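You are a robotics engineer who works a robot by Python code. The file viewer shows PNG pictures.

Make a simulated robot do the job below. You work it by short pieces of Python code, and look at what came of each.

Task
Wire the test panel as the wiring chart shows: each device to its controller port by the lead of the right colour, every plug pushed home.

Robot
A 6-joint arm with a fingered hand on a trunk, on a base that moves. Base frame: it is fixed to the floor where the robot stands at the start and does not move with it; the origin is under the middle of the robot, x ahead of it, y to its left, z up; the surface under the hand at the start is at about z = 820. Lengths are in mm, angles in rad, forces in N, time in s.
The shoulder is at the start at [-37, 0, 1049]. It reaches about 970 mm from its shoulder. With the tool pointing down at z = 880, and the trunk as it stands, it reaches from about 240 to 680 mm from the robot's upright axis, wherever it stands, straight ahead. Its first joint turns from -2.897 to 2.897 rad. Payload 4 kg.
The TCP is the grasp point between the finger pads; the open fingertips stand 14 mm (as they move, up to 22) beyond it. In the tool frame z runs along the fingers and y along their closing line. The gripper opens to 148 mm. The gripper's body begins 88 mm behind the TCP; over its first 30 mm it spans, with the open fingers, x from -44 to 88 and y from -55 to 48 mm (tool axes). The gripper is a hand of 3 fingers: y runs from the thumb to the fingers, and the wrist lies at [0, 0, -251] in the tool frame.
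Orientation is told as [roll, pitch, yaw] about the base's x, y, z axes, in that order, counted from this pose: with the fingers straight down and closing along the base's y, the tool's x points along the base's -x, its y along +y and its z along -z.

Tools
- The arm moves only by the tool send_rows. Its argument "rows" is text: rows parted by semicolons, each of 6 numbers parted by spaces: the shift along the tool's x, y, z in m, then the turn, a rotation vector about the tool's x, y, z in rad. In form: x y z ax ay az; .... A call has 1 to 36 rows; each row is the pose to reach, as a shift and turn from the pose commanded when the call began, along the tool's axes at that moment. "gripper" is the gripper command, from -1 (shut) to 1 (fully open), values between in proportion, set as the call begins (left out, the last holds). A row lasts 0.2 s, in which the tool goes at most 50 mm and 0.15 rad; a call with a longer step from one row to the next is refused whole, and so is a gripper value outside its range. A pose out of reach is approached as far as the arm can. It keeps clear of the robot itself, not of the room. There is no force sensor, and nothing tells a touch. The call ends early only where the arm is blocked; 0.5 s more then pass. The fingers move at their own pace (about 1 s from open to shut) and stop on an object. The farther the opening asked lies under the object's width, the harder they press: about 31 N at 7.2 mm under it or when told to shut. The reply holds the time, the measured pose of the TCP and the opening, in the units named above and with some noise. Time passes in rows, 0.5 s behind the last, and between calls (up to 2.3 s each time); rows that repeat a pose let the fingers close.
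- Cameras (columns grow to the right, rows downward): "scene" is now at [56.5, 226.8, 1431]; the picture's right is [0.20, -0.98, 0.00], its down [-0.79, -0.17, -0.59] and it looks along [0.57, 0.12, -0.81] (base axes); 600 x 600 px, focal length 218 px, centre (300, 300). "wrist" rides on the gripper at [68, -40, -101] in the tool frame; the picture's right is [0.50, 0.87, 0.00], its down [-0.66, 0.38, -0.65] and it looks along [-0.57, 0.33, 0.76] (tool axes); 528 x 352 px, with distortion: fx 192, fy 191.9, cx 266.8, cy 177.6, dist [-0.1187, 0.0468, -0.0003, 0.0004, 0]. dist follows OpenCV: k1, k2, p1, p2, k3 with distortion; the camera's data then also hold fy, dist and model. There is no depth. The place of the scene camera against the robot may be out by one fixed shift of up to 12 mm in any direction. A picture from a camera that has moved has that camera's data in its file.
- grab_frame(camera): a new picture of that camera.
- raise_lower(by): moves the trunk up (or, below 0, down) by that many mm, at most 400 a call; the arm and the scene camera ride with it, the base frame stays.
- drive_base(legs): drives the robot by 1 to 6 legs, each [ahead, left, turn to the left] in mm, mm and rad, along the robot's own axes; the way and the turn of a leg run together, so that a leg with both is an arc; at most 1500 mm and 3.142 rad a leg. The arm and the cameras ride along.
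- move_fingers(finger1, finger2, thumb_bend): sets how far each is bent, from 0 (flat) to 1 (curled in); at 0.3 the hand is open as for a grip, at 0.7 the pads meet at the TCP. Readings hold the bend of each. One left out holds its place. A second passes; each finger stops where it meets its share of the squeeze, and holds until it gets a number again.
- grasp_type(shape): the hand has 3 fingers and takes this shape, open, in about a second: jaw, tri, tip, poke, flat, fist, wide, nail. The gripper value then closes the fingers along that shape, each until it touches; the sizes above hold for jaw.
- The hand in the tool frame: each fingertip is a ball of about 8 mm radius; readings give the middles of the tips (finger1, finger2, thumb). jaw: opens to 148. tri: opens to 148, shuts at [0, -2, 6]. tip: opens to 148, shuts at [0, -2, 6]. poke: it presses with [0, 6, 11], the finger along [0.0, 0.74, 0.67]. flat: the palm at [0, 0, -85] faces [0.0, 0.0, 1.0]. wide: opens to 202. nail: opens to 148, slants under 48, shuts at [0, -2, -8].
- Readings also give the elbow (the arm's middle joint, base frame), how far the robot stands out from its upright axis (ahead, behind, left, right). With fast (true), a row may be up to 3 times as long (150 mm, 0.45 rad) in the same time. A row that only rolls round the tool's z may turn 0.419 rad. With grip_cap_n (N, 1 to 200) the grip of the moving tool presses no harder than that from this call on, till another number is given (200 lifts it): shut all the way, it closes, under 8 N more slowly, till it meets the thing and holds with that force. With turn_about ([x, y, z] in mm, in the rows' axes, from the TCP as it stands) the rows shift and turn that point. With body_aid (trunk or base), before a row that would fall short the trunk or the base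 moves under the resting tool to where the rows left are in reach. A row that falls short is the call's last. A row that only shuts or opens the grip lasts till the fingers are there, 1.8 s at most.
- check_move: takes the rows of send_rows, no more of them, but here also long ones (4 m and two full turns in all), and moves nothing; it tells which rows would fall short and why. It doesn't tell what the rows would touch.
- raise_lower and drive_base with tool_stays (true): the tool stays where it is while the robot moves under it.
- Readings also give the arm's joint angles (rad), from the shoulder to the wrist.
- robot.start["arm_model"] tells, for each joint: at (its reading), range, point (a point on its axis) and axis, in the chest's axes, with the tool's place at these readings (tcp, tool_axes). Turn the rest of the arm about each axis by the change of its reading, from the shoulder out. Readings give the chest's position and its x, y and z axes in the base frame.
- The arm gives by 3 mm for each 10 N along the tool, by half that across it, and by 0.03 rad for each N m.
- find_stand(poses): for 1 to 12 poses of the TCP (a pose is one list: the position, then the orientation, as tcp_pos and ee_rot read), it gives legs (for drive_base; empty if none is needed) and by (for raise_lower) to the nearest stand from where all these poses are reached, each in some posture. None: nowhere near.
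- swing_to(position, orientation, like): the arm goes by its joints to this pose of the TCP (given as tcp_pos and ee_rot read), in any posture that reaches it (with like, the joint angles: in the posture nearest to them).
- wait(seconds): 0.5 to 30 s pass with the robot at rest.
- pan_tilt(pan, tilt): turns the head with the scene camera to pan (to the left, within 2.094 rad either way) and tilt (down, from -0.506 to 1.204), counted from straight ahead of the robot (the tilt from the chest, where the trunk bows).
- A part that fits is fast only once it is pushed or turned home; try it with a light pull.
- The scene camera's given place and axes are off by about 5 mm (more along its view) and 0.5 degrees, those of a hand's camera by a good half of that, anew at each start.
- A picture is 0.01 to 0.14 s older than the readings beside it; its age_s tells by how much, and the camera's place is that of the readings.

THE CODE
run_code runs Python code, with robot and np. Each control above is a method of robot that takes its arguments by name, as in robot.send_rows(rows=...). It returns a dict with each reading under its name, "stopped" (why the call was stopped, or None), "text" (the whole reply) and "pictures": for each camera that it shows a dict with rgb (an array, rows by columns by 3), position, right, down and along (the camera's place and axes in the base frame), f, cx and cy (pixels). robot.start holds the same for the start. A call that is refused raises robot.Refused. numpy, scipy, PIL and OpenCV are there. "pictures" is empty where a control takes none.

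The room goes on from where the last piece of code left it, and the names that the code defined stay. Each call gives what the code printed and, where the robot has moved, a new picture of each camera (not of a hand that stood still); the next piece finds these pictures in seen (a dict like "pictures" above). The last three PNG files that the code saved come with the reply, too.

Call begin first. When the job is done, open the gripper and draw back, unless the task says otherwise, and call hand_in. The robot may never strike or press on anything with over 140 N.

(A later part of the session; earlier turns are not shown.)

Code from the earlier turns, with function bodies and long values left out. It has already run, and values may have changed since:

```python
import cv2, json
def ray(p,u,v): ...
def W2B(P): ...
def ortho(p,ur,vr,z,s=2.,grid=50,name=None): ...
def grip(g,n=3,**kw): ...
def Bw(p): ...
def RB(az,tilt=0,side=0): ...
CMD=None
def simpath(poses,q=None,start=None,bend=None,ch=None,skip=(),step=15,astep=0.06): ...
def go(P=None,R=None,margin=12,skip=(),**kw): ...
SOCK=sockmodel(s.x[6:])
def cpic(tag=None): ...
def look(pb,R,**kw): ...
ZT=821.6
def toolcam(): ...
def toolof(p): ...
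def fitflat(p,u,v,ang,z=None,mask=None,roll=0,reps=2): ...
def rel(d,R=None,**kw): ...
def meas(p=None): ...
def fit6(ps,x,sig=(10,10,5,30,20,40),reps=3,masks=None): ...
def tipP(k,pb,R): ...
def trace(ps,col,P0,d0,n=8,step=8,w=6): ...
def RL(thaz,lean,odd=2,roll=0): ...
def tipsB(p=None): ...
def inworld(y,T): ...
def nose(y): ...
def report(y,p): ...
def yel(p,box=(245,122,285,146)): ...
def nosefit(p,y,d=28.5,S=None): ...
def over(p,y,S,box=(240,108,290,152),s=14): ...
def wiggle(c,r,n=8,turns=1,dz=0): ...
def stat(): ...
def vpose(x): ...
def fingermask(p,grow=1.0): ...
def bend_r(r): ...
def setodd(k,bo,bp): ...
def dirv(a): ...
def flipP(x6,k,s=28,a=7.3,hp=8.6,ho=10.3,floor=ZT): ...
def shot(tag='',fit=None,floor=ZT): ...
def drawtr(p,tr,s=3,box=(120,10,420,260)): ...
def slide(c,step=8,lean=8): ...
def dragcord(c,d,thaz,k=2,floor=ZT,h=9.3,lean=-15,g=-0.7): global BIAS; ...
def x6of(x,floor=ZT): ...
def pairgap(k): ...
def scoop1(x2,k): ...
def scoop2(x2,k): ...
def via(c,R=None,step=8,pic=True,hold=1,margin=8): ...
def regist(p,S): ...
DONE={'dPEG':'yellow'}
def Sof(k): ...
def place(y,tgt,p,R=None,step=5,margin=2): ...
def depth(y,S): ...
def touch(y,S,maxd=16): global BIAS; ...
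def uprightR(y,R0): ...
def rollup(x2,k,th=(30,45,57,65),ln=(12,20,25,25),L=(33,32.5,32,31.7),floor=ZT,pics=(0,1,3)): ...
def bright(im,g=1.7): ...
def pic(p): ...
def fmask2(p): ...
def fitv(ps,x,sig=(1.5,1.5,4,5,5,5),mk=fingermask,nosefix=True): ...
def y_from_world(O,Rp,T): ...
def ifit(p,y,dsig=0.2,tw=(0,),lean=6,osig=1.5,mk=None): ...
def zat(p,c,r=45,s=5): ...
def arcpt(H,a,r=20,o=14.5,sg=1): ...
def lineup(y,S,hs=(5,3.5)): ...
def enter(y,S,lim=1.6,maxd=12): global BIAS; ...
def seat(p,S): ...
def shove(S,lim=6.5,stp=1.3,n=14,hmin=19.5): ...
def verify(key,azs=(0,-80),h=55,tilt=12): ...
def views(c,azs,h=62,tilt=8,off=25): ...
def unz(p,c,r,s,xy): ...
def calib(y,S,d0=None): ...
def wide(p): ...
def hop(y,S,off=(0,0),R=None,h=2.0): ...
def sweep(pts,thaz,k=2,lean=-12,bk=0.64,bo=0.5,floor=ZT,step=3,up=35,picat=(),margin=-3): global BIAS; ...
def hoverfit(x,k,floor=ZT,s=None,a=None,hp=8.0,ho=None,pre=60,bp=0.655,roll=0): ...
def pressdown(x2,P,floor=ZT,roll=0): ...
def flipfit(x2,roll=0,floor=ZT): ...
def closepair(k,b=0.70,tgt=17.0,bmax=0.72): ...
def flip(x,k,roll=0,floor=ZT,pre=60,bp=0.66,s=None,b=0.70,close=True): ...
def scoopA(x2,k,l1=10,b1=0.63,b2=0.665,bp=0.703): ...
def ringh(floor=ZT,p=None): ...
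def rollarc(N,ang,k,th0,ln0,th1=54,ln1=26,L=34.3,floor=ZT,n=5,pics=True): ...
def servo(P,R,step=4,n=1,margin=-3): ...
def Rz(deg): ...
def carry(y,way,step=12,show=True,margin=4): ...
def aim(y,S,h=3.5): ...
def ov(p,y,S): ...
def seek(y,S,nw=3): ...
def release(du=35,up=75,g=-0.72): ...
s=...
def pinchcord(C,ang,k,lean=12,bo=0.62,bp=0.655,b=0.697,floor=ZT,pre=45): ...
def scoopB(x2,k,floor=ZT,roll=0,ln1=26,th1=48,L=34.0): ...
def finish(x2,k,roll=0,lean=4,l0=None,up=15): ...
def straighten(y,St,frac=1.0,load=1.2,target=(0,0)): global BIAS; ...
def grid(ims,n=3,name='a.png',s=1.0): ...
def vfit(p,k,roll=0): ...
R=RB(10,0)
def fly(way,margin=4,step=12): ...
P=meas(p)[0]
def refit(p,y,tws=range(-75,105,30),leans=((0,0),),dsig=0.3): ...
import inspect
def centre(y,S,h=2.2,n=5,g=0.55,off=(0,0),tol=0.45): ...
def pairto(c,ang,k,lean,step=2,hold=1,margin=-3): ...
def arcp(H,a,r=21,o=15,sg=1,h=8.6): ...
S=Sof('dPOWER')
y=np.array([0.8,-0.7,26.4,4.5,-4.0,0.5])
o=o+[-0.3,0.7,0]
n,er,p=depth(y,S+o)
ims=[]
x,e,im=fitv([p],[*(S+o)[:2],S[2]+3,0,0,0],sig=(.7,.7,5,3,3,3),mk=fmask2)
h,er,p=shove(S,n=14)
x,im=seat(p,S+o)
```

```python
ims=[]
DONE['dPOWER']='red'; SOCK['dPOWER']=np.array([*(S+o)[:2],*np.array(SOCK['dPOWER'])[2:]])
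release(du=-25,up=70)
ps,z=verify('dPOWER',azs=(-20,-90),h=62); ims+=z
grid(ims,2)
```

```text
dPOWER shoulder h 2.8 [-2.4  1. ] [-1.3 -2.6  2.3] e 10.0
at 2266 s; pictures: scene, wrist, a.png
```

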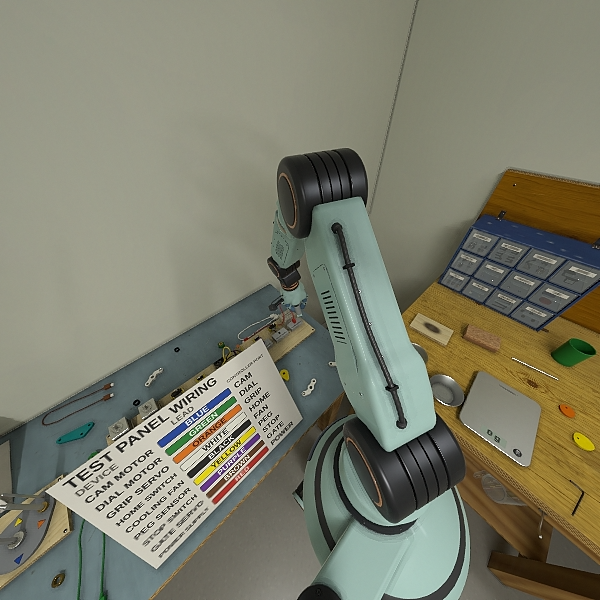

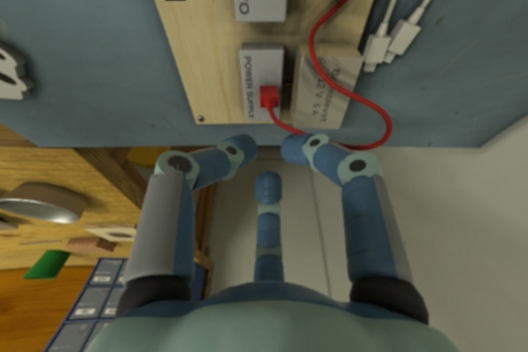

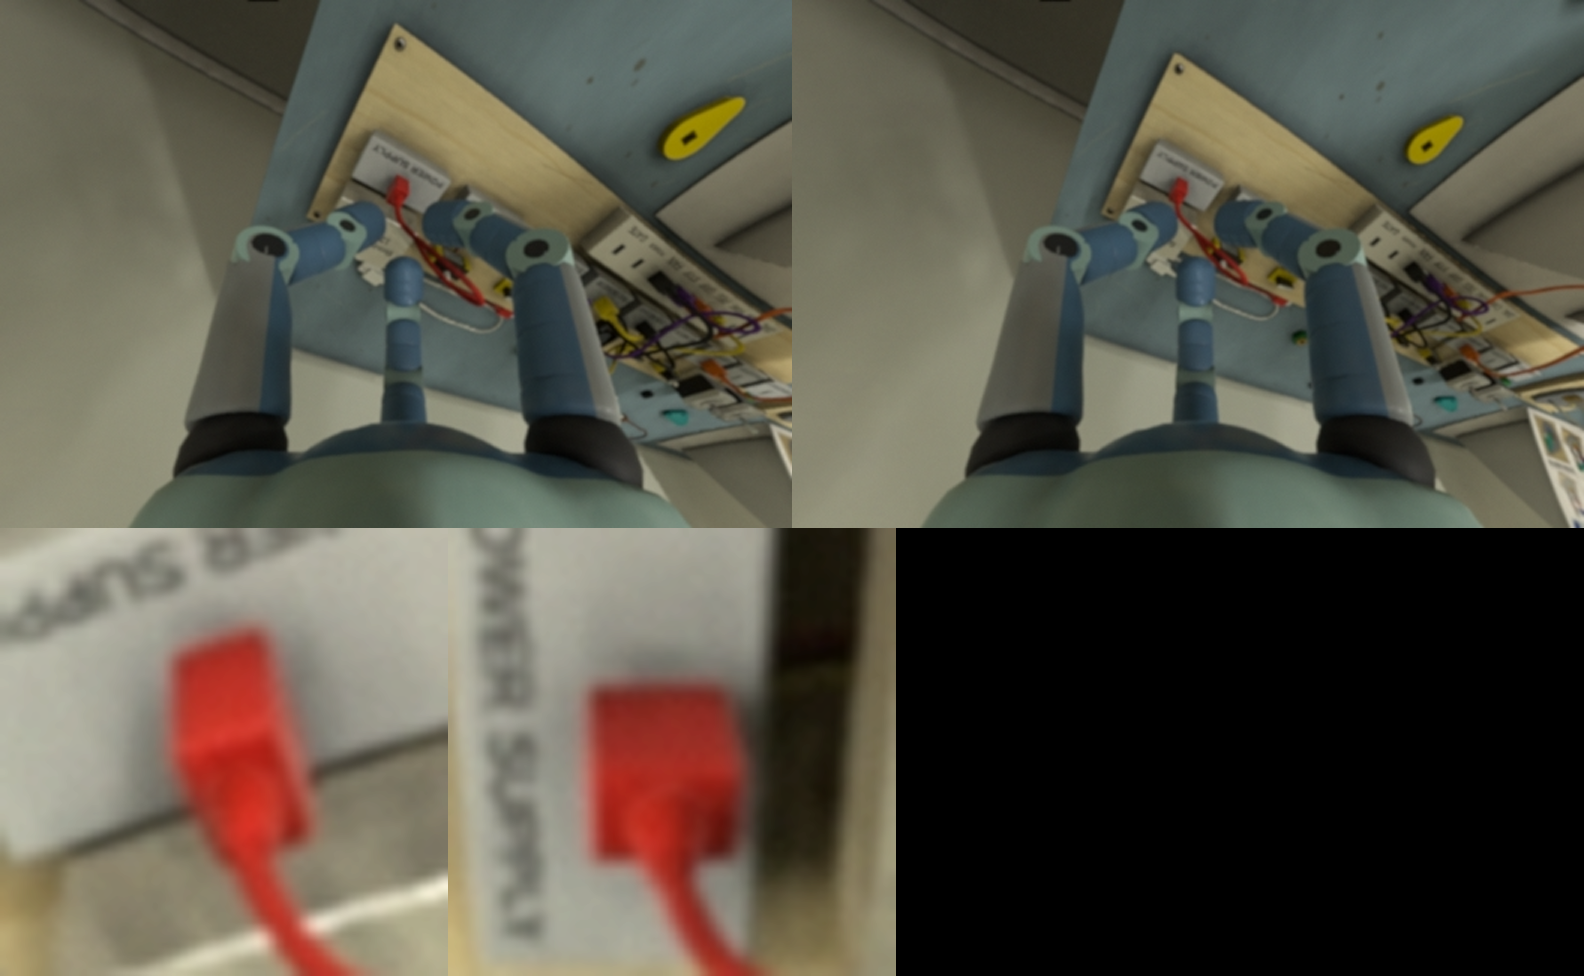

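```python
ims=[]
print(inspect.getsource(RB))
def lowpose(S,az,tilt=42,dist=165,px=(266,112)):
    R=RB(az,tilt); pc,Rc=toolcam()[:2] if False else (None,None)
    p=cpic(); Pt,Rt=toolof(p); c=Rt.T@(p['position']-Pt); r=Rt.T@ray(p,*px); r/=np.linalg.norm(r)
    P=Bw(S)-R@(c+r*dist); return P,R,np.degrees(np.arcsin(-(R@r)[2]))
S=Sof('dPOWER')
P,R,el=lowpose(S,75); print(np.round(W2B(P),1),el)
grip(-0.9,3)
P0=CMD[0].copy()
w1=(Bw([600,-350,950]),RB(0,0)); w2=(Bw([600,-360,930]),RB(75,10))
s=simpath([(Bw([600,-330,950]),RB(-90,0)),w1,w2,(P,R)],bend=(.68,.68,.68)); print(s)
```

```text
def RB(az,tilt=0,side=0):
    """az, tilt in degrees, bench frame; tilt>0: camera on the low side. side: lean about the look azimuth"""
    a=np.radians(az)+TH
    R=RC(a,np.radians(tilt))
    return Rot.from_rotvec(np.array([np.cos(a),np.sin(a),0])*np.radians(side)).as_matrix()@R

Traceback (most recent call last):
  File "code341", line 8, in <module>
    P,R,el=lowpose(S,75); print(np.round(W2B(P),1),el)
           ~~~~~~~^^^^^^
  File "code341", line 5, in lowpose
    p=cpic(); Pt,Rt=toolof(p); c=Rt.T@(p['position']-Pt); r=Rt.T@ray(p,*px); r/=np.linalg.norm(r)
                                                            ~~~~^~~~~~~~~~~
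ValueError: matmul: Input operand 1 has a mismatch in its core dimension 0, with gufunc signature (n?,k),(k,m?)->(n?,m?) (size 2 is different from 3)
at 2266 s; pictures: none, as the robot has not moved
```

```python
def lowpose(S,az,tilt=42,dist=165,px=(266,112)):
    R=RB(az,tilt)
    p=cpic(); Pt,Rt=toolof(p); c=Rt.T@(p['position']-Pt); r=Rt.T@ray(p,*px)[1]; r/=np.linalg.norm(r)
    P=Bw(S)-R@(c+r*dist); return P,R,np.degrees(np.arcsin(-(R@r)[2]))
S=Sof('dPOWER')
for az in (75,40,-110):
    P,R,el=lowpose(S,az); print(np.round(W2B(P),1),el)
    w1=(Bw([590,-350,955]),RB(az,0))
    s=simpath([(Bw([600,-330,955]),RB(-90,0)),(Bw([595,-340,955]),RB((az-90)/2,0)),w1,(P,R)],bend=(.66,.66,.66)); print(s)
```

```text
[ 615.6 -319.4  899.9] 25.87130406246695
{'ok': np.False_, 'why': '', 'q': array([ 0.7,  0.9,  0. ,  1.5,  0.8,  1.2, -3.6]), 'clear': (14.7, 'psu', 'finger'), 'jm': np.float64(-0.61), 'dq': np.float64(0.13)}
[ 607.4 -312.5  899.9] 25.871304062466944
{'ok': np.False_, 'why': '', 'q': array([ 0.8,  0.8,  0. ,  2. ,  1.3,  0.8, -3.7]), 'clear': (27.6, 'psu', 'finger'), 'jm': np.float64(-0.68), 'dq': np.float64(0.13)}
[ 630.6 -287.   899.9] 25.871304062466947
{'ok': np.True_, 'why': '', 'q': array([ 0.1,  0.9,  0. ,  1.7, -0.9,  1. ,  1.5]), 'clear': (12.3, 'psu', 'finger'), 'jm': np.float64(0.72), 'dq': np.float64(0.13)}
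at 2266 s; pictures: none, as the robot has not moved
```

```python
for az in (-75,-60,-45,-20):
  for tilt in (40,48):
    P,R,el=lowpose(S,az,tilt,150,(266,124))
    s=simpath([(Bw([590,-290,950]),RB(-80,0)),(Bw([590,-290,940]),RB(-80,25)),(P,R)],bend=(.66,.66,.66)); print(az,tilt,np.round(W2B(P)),round(el),s['ok'],s['clear'],s['jm'],s['dq'],s['q'])
```

```text
-75 40 [ 623. -296.  886.] 25 True (-0.9, 'psu', 'finger') 0.46 0.17 [ 0.1  0.7  0.   2.1 -1.6  0.6  1.7]
-75 48 [ 622. -292.  884.] 17 True (-3.4, 'psu', 'finger') 0.45 0.17 [ 0.   0.8  0.   2.1 -1.7  0.8  1.8]
-60 40 [ 621. -296.  886.] 25 True (2.4, 'psu', 'finger') 0.38 0.17 [ 0.1  0.7  0.   2.2 -2.   0.6  1.8]
-60 48 [ 619. -292.  884.] 17 True (-2.2, 'chart', 'forearm') 0.34 0.17 [ 0.1  0.8  0.   2.2 -2.1  0.8  2. ]
-45 40 [ 619. -297.  886.] 25 True (8.8, 'psu', 'finger') 0.28 0.17 [ 0.2  0.7  0.   2.3 -2.5  0.6  2. ]
-45 48 [ 616. -293.  884.] 17 True (10.2, 'psu', 'finger') 0.23 0.17 [ 0.2  0.7  0.   2.3 -2.6  0.8  2.1]
-20 40 [ 617. -299.  886.] 25 False (15.3, 'devs', 'finger') -0.41 0.18 [ 0.4  0.7  0.   2.3 -3.3  0.6  2.2]
-20 48 [ 613. -297.  884.] 17 False (12.9, 'devs', 'finger') -0.39 0.18 [ 0.4  0.7  0.   2.4 -3.3  0.9  2.1]
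at 2266 s; pictures: none, as the robot has not moved
```

```python
ims=[]
P,R,el=lowpose(S,-48,45,182,(266,128)); print(np.round(W2B(P)),el)
go(Bw([580,-270,945]),RB(-80,5),show=False,margin=5); grip(-0.85,2)
go(Bw([580,-270,930]),RB(-70,28),show=False,margin=5)
go(P,R,hold=2,show=False,margin=3); p=cpic(); wide(p); ims.append(bright(zat(p,S+[0,0,8],30,10),1.3))
grid(ims,2)
```

```text
[ 597. -271.  892.] 18.361733090420746
Traceback (most recent call last):
  File "code344", line 5, in <module>
    go(P,R,hold=2,show=False,margin=3); p=cpic(); wide(p); ims.append(bright(zat(p,S+[0,0,8],30,10),1.3))
    ~~^^^^^^^^^^^^^^^^^^^^^^^^^^^^^^^^
  File "code23", line 17, in go
    if not s['ok'] or s['clear'][0]<margin: raise RuntimeError('path check: %s'%s)
                                            ^^^^^^^^^^^^^^^^^^^^^^^^^^^^^^^^^^^^^^
RuntimeError: path check: {'ok': np.True_, 'why': '', 'q': array([ 0.1,  0.7,  0. ,  2.4, -2.4,  0.8,  2.1]), 'clear': (-11.2, 'chart', 'wrist'), 'jm': np.float64(0.18), 'dq': np.float64(0.16)}
at 2269 s; pictures: scene, wrist
```

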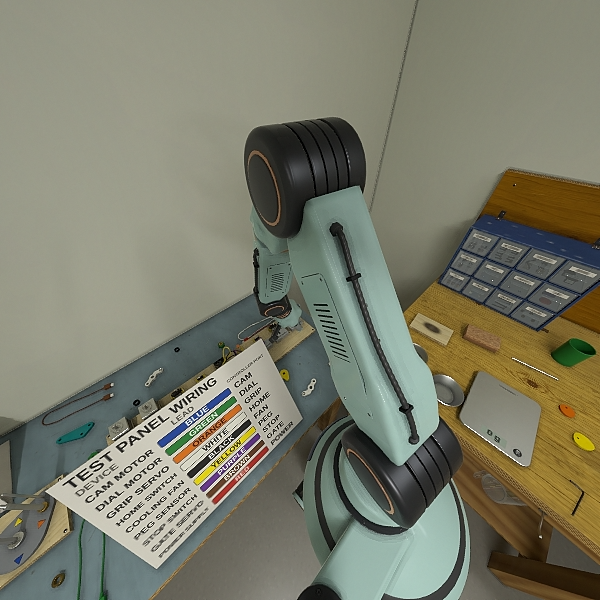

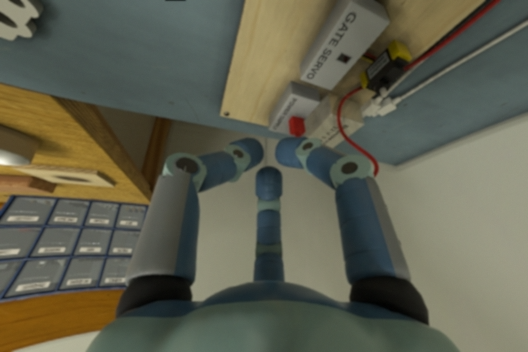

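```python
ims=[]
best=[]
for az in (-95,-85,-75):
  for tilt in (38,45):
    P,R,el=lowpose(S,az,tilt,185,(280,128))
    s=simpath([(P,R)],bend=(.65,.65,.65)); print(az,tilt,np.round(W2B(P)),round(el),s['ok'],s['clear'])
    if s['ok'] and s['clear'][0]>6: best.append((el,az,tilt,P,R))
best.sort(key=lambda t:t[0]); el,az,tilt,P,R=best[0]
go(P,R,hold=2,show=False,margin=3); p=cpic(); wide(p); ims.append(bright(zat(p,S+[0,0,8],30,10),1.3))
grid(ims,2)
```

```text
-95 38 [ 615. -264.  898.] 25 True (14.3, 'sv2', 'finger')
-95 45 [ 616. -259.  893.] 18 True (7.5, 'sv2', 'finger')
-85 38 [ 608. -266.  898.] 25 True (18.5, 'sv2', 'finger')
-85 45 [ 608. -261.  893.] 18 True (13.6, 'sv2', 'finger')
-75 38 [ 602. -269.  898.] 25 True (17.4, 'chart', 'wrist')
-75 45 [ 601. -264.  893.] 18 True (1.8, 'chart', 'wrist')
at 2270 s; pictures: scene, wrist, a.png
```

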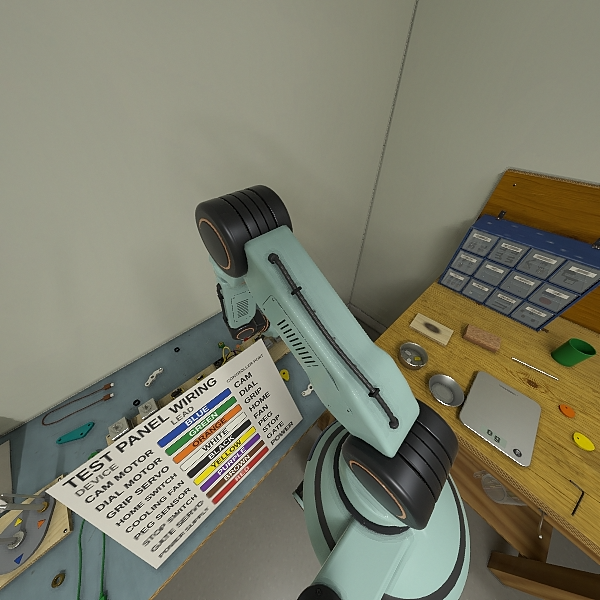

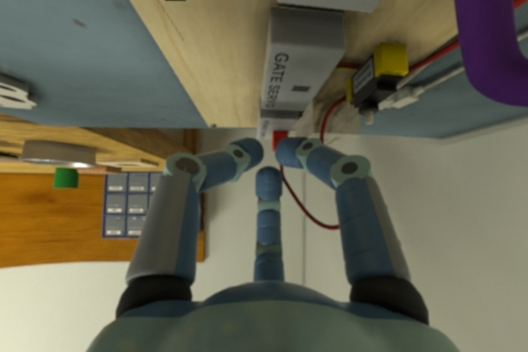

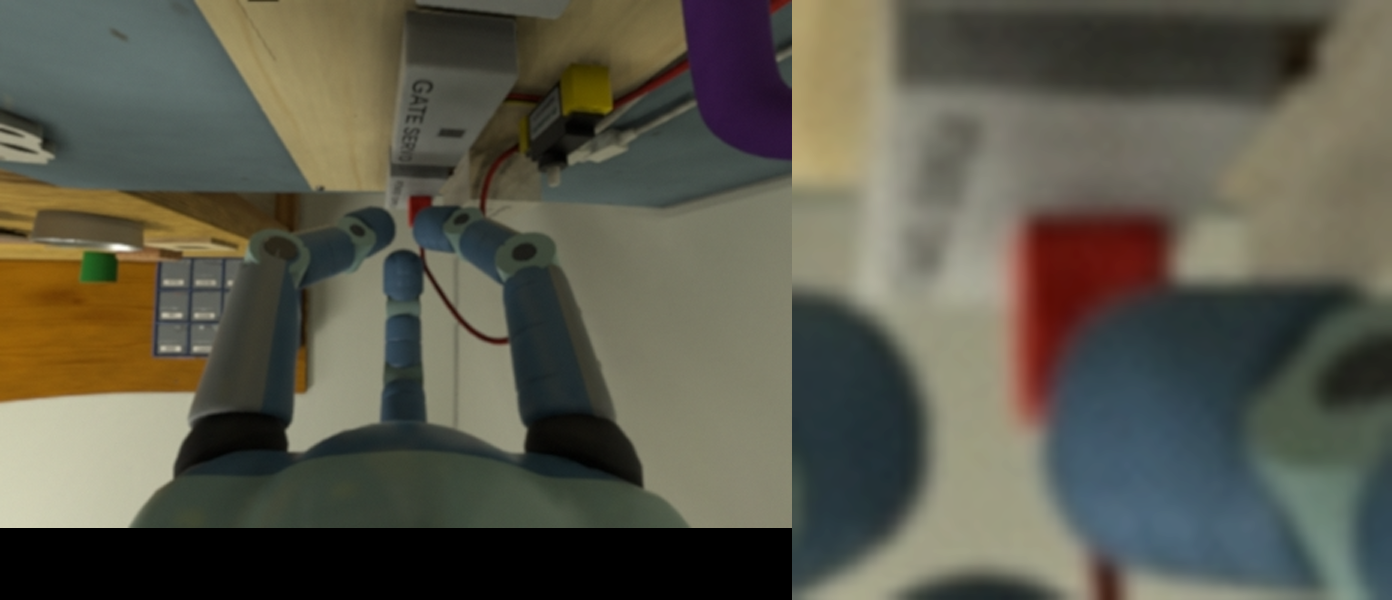

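```python
ims=[]
ims.append(bright(ortho(p,(590,650),(-350,-190),852.6,s=6,grid=10),1.2))
ims.append(bright(ortho(ps[1],(590,650),(-350,-190),852.6,s=6,grid=10),1.2))
print(W2B(p['position']),W2B(ps[1]['position']))
go(Bw([590,-270,935]),RB(-85,20),show=False,margin=3); go(Bw([590,-250,960]),RB(-85,0),show=False,margin=3)
grid(ims,1)
```

```text
[ 595.2 -131.5  907.4] [ 620.2 -226.1  997.8]
at 2273 s; pictures: scene, wrist, a.png
```

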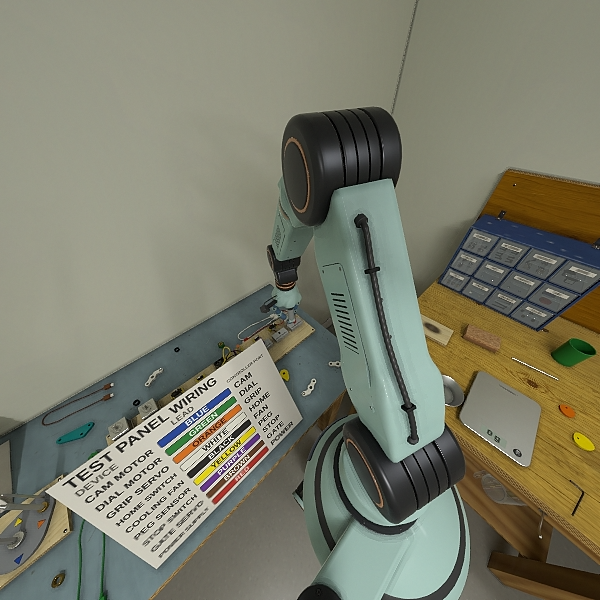

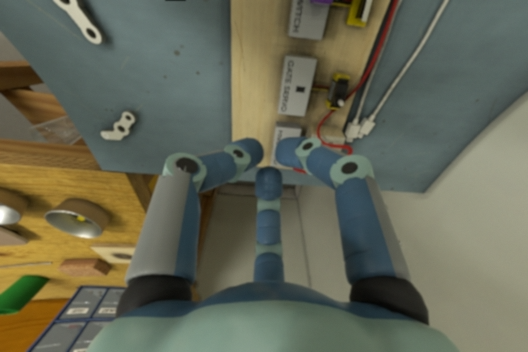

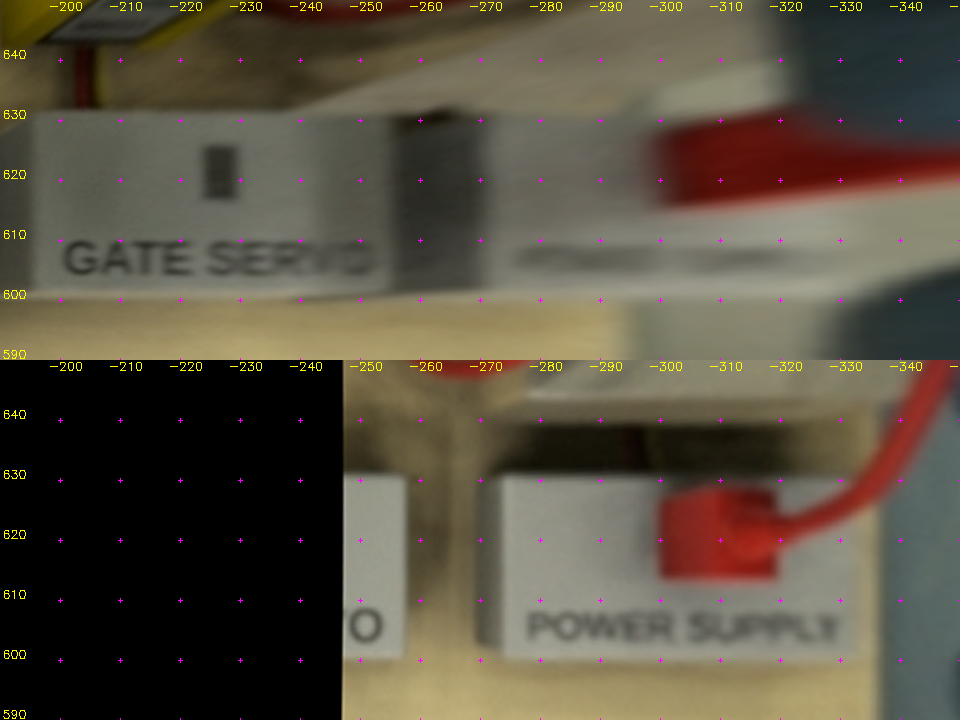

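```python
ims=[]
grip(-0.7,2)
pa=look(np.array([730,-190,950.]),RB(-150,5),margin=5)
pb=look(np.array([750,-170,950.]),RB(-20,5),margin=5)
for p in (pa,pb): ims.append(bright(ortho(p,(620,820),(-340,-20),825,s=3,grid=20),1.3))
wide(pa); wide(pb)
grid(ims,2)
```

```text
at 2280 s; pictures: scene, wrist, a.png
```

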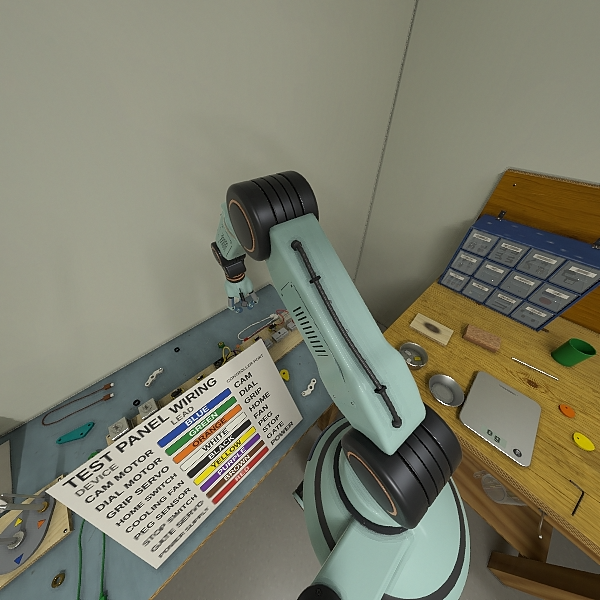

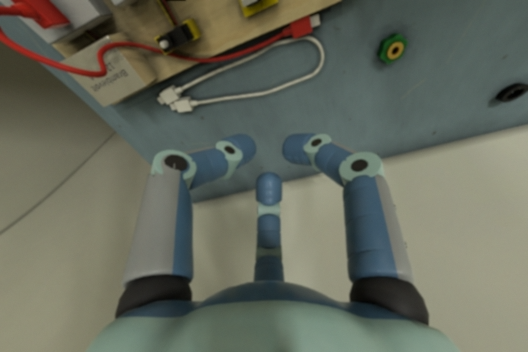

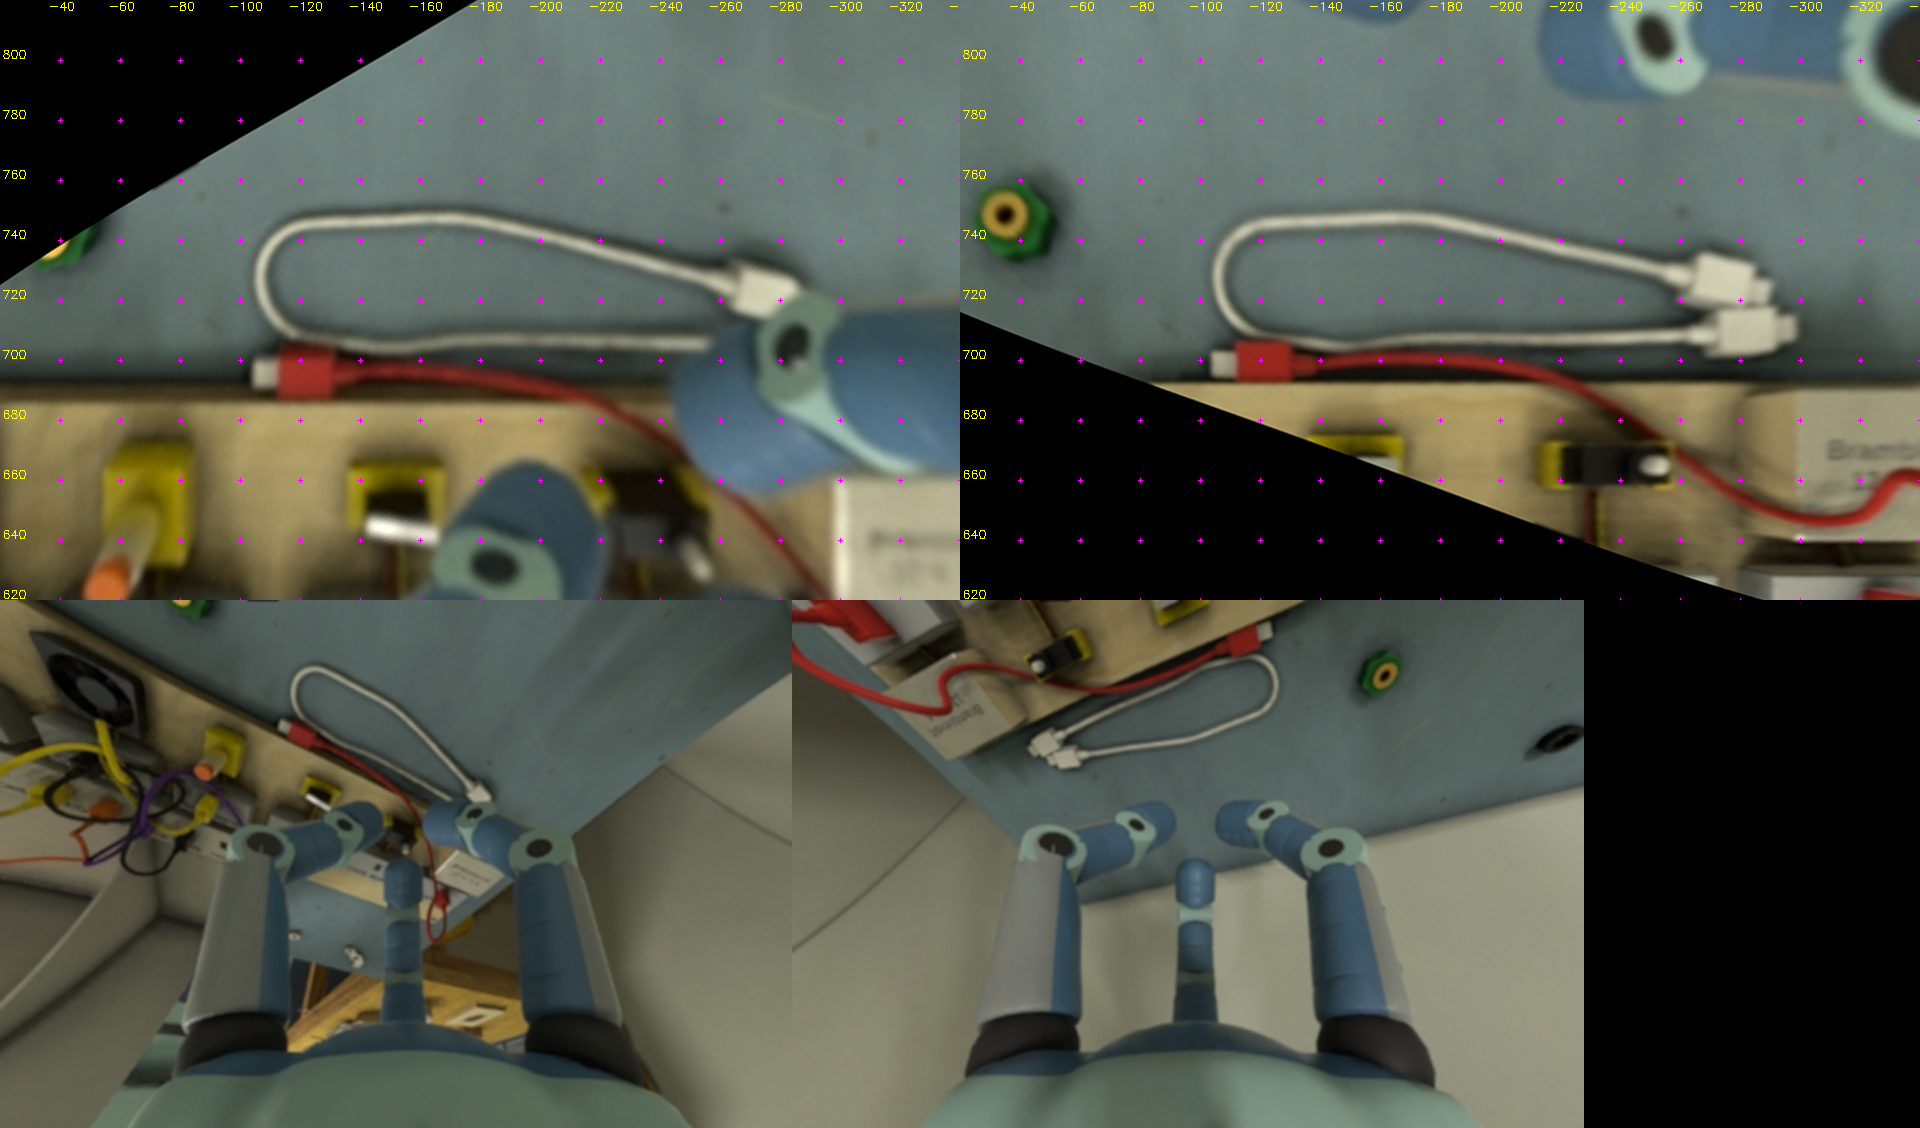

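```python
ims=[]
pc=look(np.array([740,-215,925.]),RB(-100,8),margin=5)
tr=trace([pa,pb,pc],'red',[698,-142,827],[0,-1,0.1],n=20,step=9,w=5); print(np.round(tr,1))
wide(pc); grid(ims,1)
```

```text
[[ 698.1 -141.9  828.3    3.     1. ]
 [ 698.6 -150.8  829.9    3.     1. ]
 [ 698.9 -159.6  831.6    3.     1. ]
 [ 699.  -168.4  833.3    3.     1. ]
 [ 698.5 -177.4  834.3    3.     0.9]
 [ 697.8 -186.4  835.     3.     0.9]
 [ 696.6 -195.4  835.5    3.     0.9]
 [ 694.8 -204.3  835.     3.     0.9]
 [ 692.7 -213.1  834.4    3.     0.5]
 [ 689.1 -221.6  834.7    3.     0.2]
 [ 684.3 -229.5  836.4    3.     0.1]
 [ 679.5 -237.3  836.5    2.     0.1]
 [ 674.9 -245.2  833.9    1.     0.7]
 [ 668.5 -252.5  837.7    1.     0.2]
 [ 663.  -259.6  838.4    2.     0.1]
 [ 657.5 -266.6  839.8    2.     0.1]
 [ 652.9 -274.3  841.     2.     0.1]
 [ 649.8 -282.9  842.6    3.     0.1]
 [ 648.1 -292.   844.1    3.     0.1]
 [ 648.8 -301.8  844.6    3.     0.1]]
at 2282 s; pictures: scene, wrist, a.png
```

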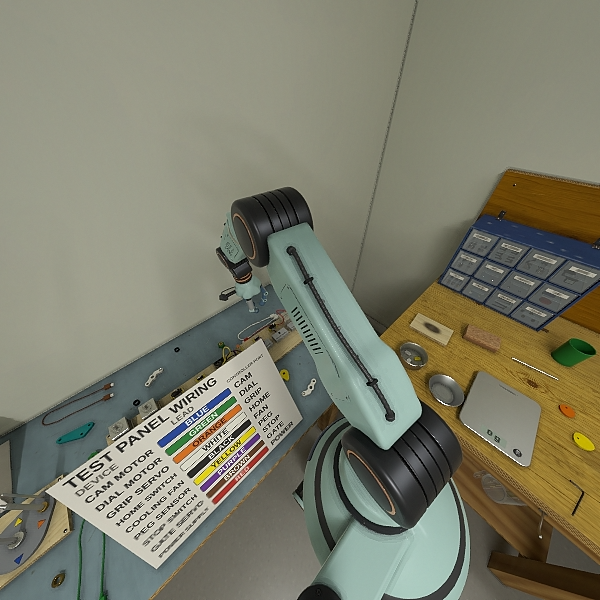

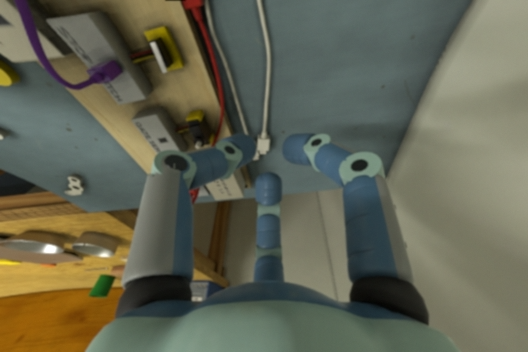

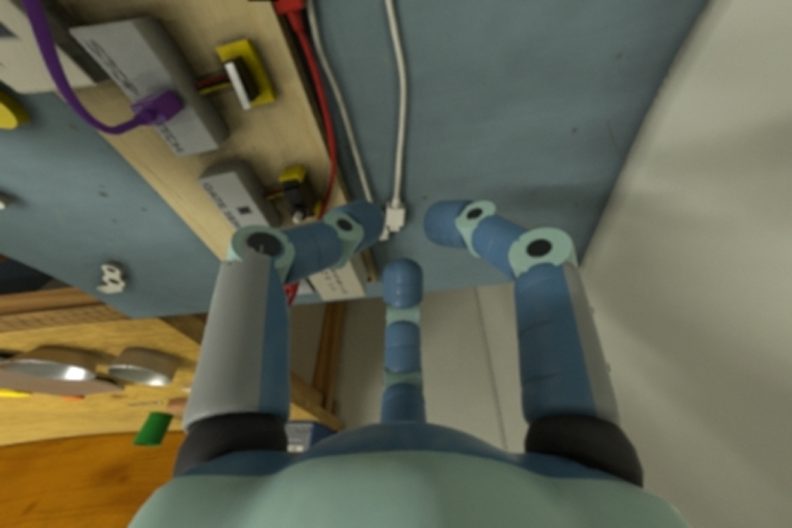

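```python
ims=[]
x,e,im=fitflat(pb,698,-112,90,z=ZT+4.3,mask=fingermask(pb),reps=3); print(x,e)
k=2; R=RL(105,-15,k); grip(-0.7,3,grip_cap_n=200)
c=np.array([699.8,-122.])
go(tipP(k,[*c,ZT+60],R),R,show=False,margin=4); go(tipP(k,[*c,ZT+26],R),R,step=15,hold=2,show=False,margin=2); BIAS=meas()[0]-CMD[0]
go(tipP(k,[*c,ZT+15.3],R),R,step=3,hold=2,show=False,margin=-3); p=shot('on'); print(np.round(tipsB(p),1),W2B(meas(p)[0]-CMD[0]-BIAS))
go(CMD[0]+Bw([25,3,0]),step=4,show=False,margin=-3); p=shot('25'); wide(p)
grid(ims,3)
```

```text
[ 697.8 -112.9   90.1] 11.300331758703559
on [23.  23.6 18.4] [0.64, 0.64, 0.64] 
[[ 722.8 -143.8  844.6]
 [ 692.5 -153.   845.2]
 [ 700.1 -121.4  840. ]] [-0.   1.4  1. ]
25 [23.2 23.8 16.3] [0.64, 0.64, 0.64]
at 2289 s; pictures: scene, wrist, a.png
```

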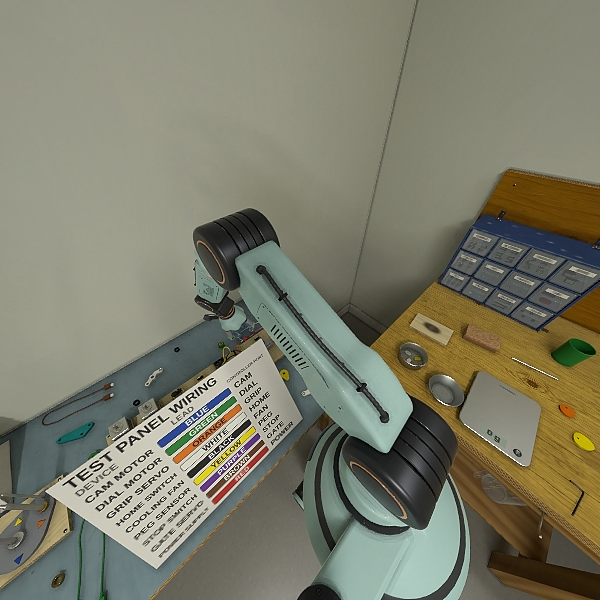

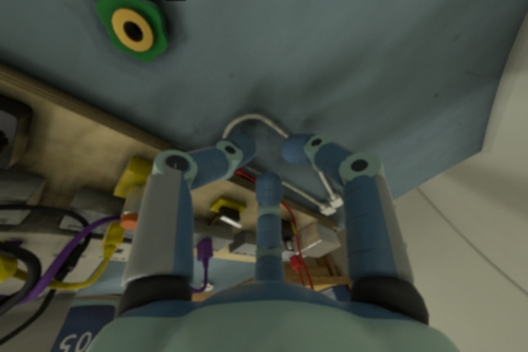

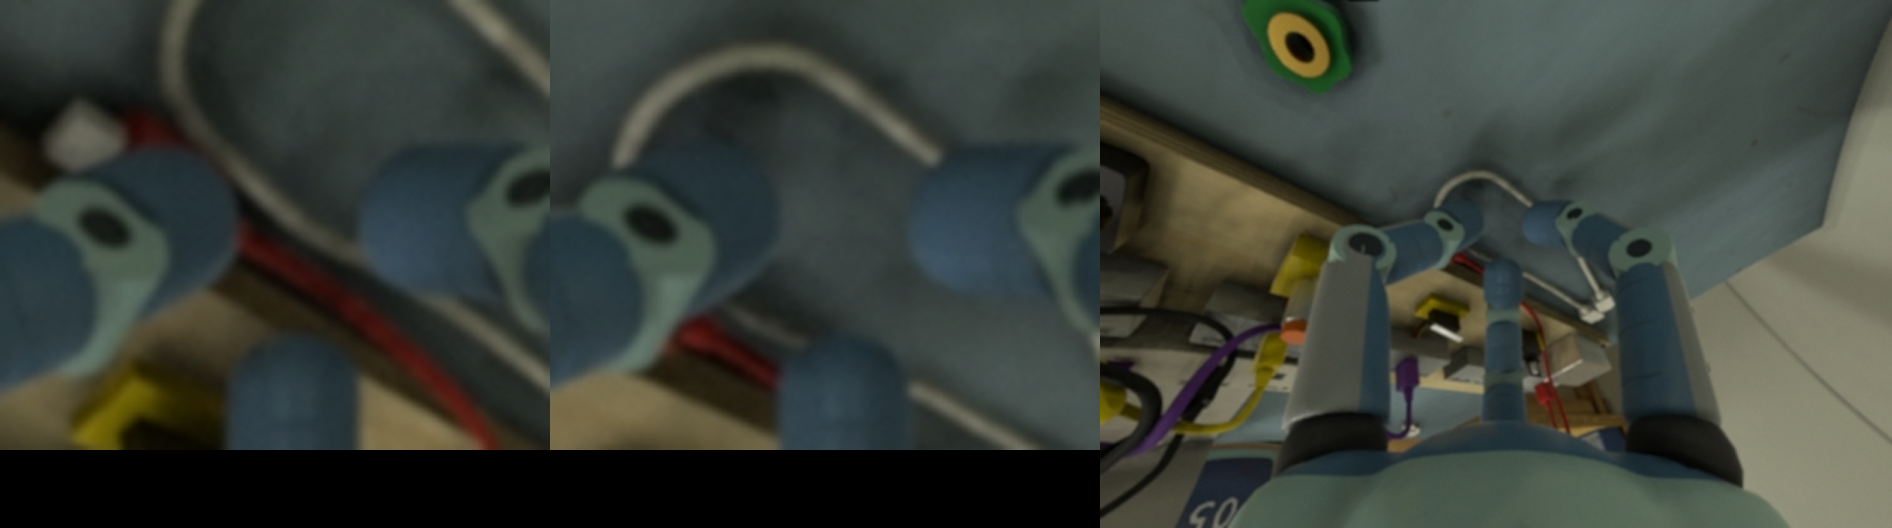

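```python
ims=[]
for c in [(727,-122,8.0),(760,-126,8.0),(805,-135,8.0)]:
    go(tipP(k,[c[0],c[1],ZT+c[2]],R),R,step=4,hold=1,show=False,margin=-3); p=cpic(); print(np.round(tipsB(p)[k],1)); wide(p)
rel([0,0,40],step=10,show=False)
pb=look(np.array([760,-180,940.]),RB(-120,5),margin=5); ims.append(bright(ortho(pb,(660,860),(-320,-60),825,s=3,grid=20),1.3))
grid(ims,2)
```

```text
[ 727.4 -122.   829.5]
[ 760.3 -126.8  830.6]
[ 804.  -133.6  830. ]
at 2297 s; pictures: scene, wrist, a.png
```

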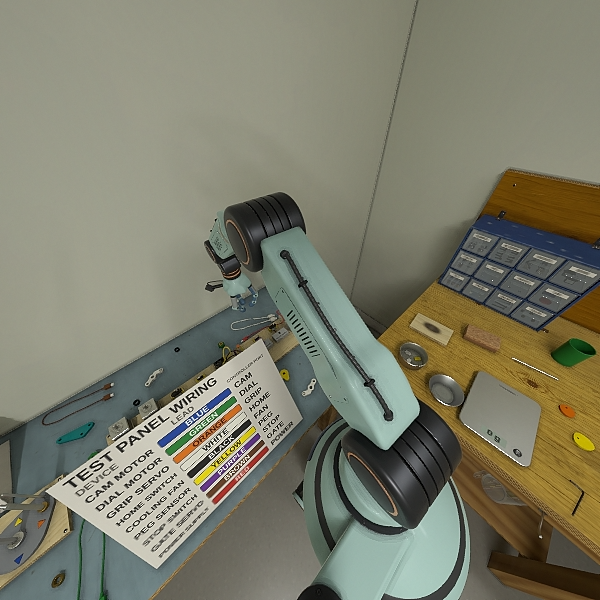

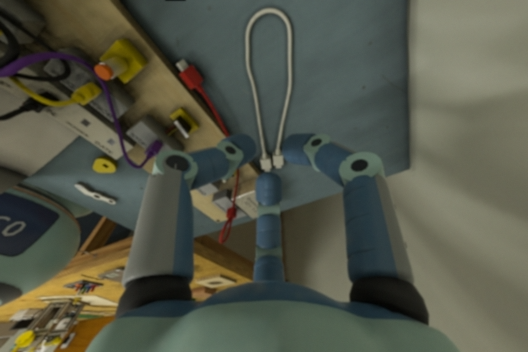

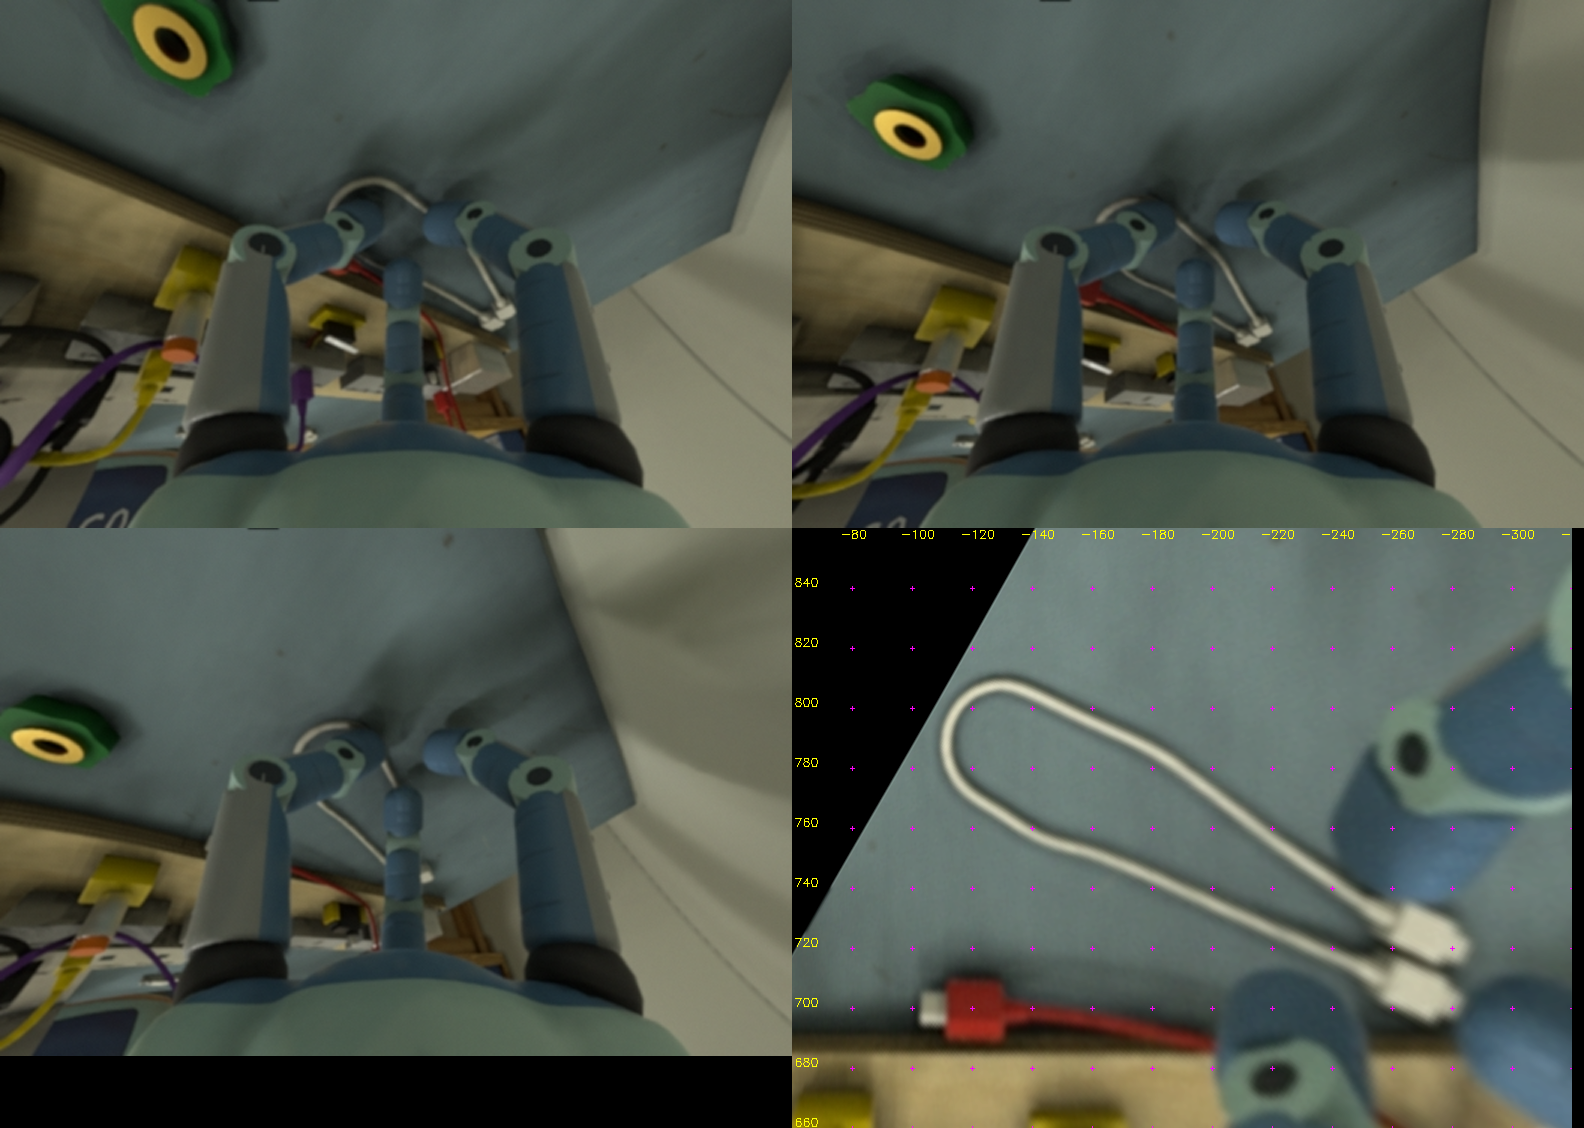

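```python
ims=[]
v0=-190
pts=[(680,v0,21.6),(691,v0,21.4),(696,v0,20.2),(705,v0+2,14.4),(715,v0+5,8.4),(728,v0+14,8.1),(738,v0+28,8.1)]
sweep(pts,180,k=2,lean=-6,bk=0.64,bo=0.6,picat=(3,4,6))
pb=look(np.array([740,-150,915.]),RB(-60,5),margin=5); ims.append(bright(ortho(pb,(660,820),(-260,-60),825,s=3.5,grid=20),1.3))
grid(ims,3)
```

```text
tip [ 679.9 -189.8   21.8]
tip [ 704.9 -188.    13.8]
tip [ 714.5 -184.6    9.2]
tip [ 738.9 -161.6    8.9]
at 2312 s; pictures: scene, wrist, a.png
```

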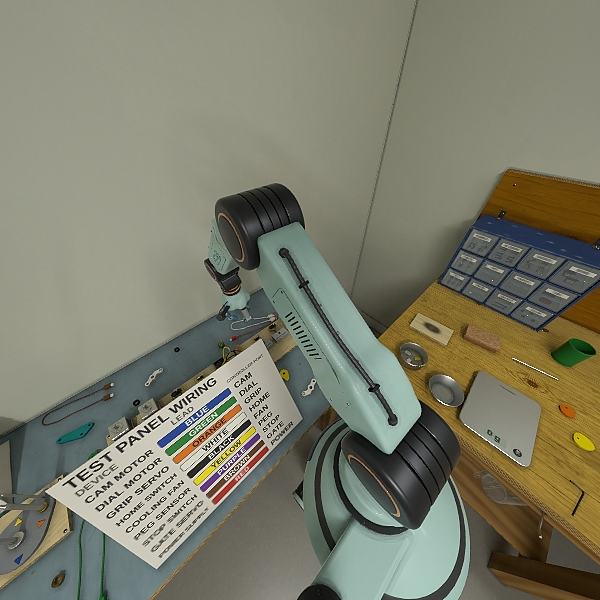

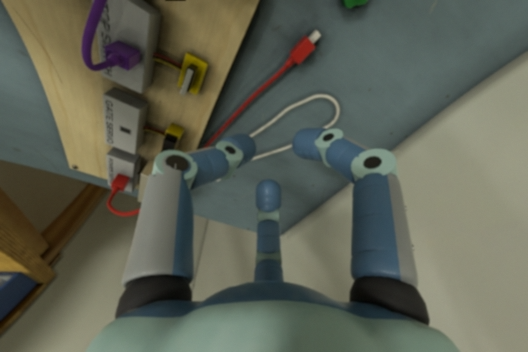

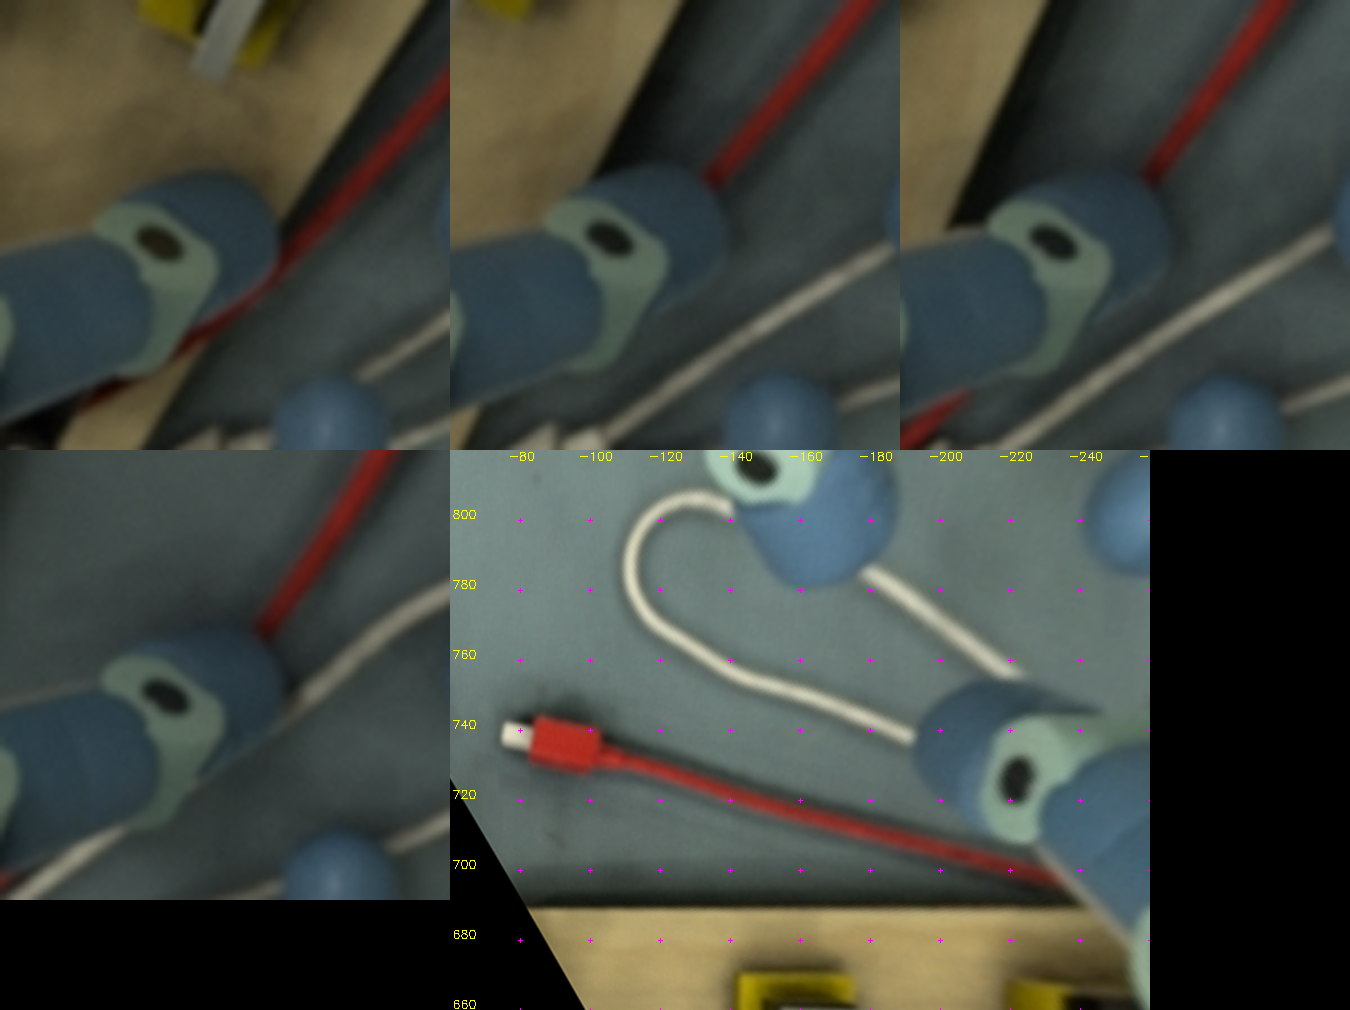

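```python
ims=[]
c=np.array([737,-92,826.]); grip(-0.7,2,grip_cap_n=200)
ps=views(c,(-100,-170),h=66,tilt=8,off=25)
for r0 in (0,45,90,-45):
    x6,e,im=fit6(ps,[738,-84,ZT+5,82,0,r0],sig=(5,5,2,15,10,25)); print(np.round(x6,1),round(e,1))
for p in ps: ims.append(bright(zat(p,c,45,6),1.3))
grid(ims,2)
```

```text
[738.2 -81.5 833.2  83.5   3.8 -40.7] 10.8
[736.6 -81.  830.4  78.5  -0.2  87.2] 6.3
[736.9 -80.7 831.6  76.4  -1.6  92.7] 5.9
[738.2 -81.5 833.   83.5   4.1 -40.5] 10.8
at 2317 s; pictures: scene, wrist, a.png
```

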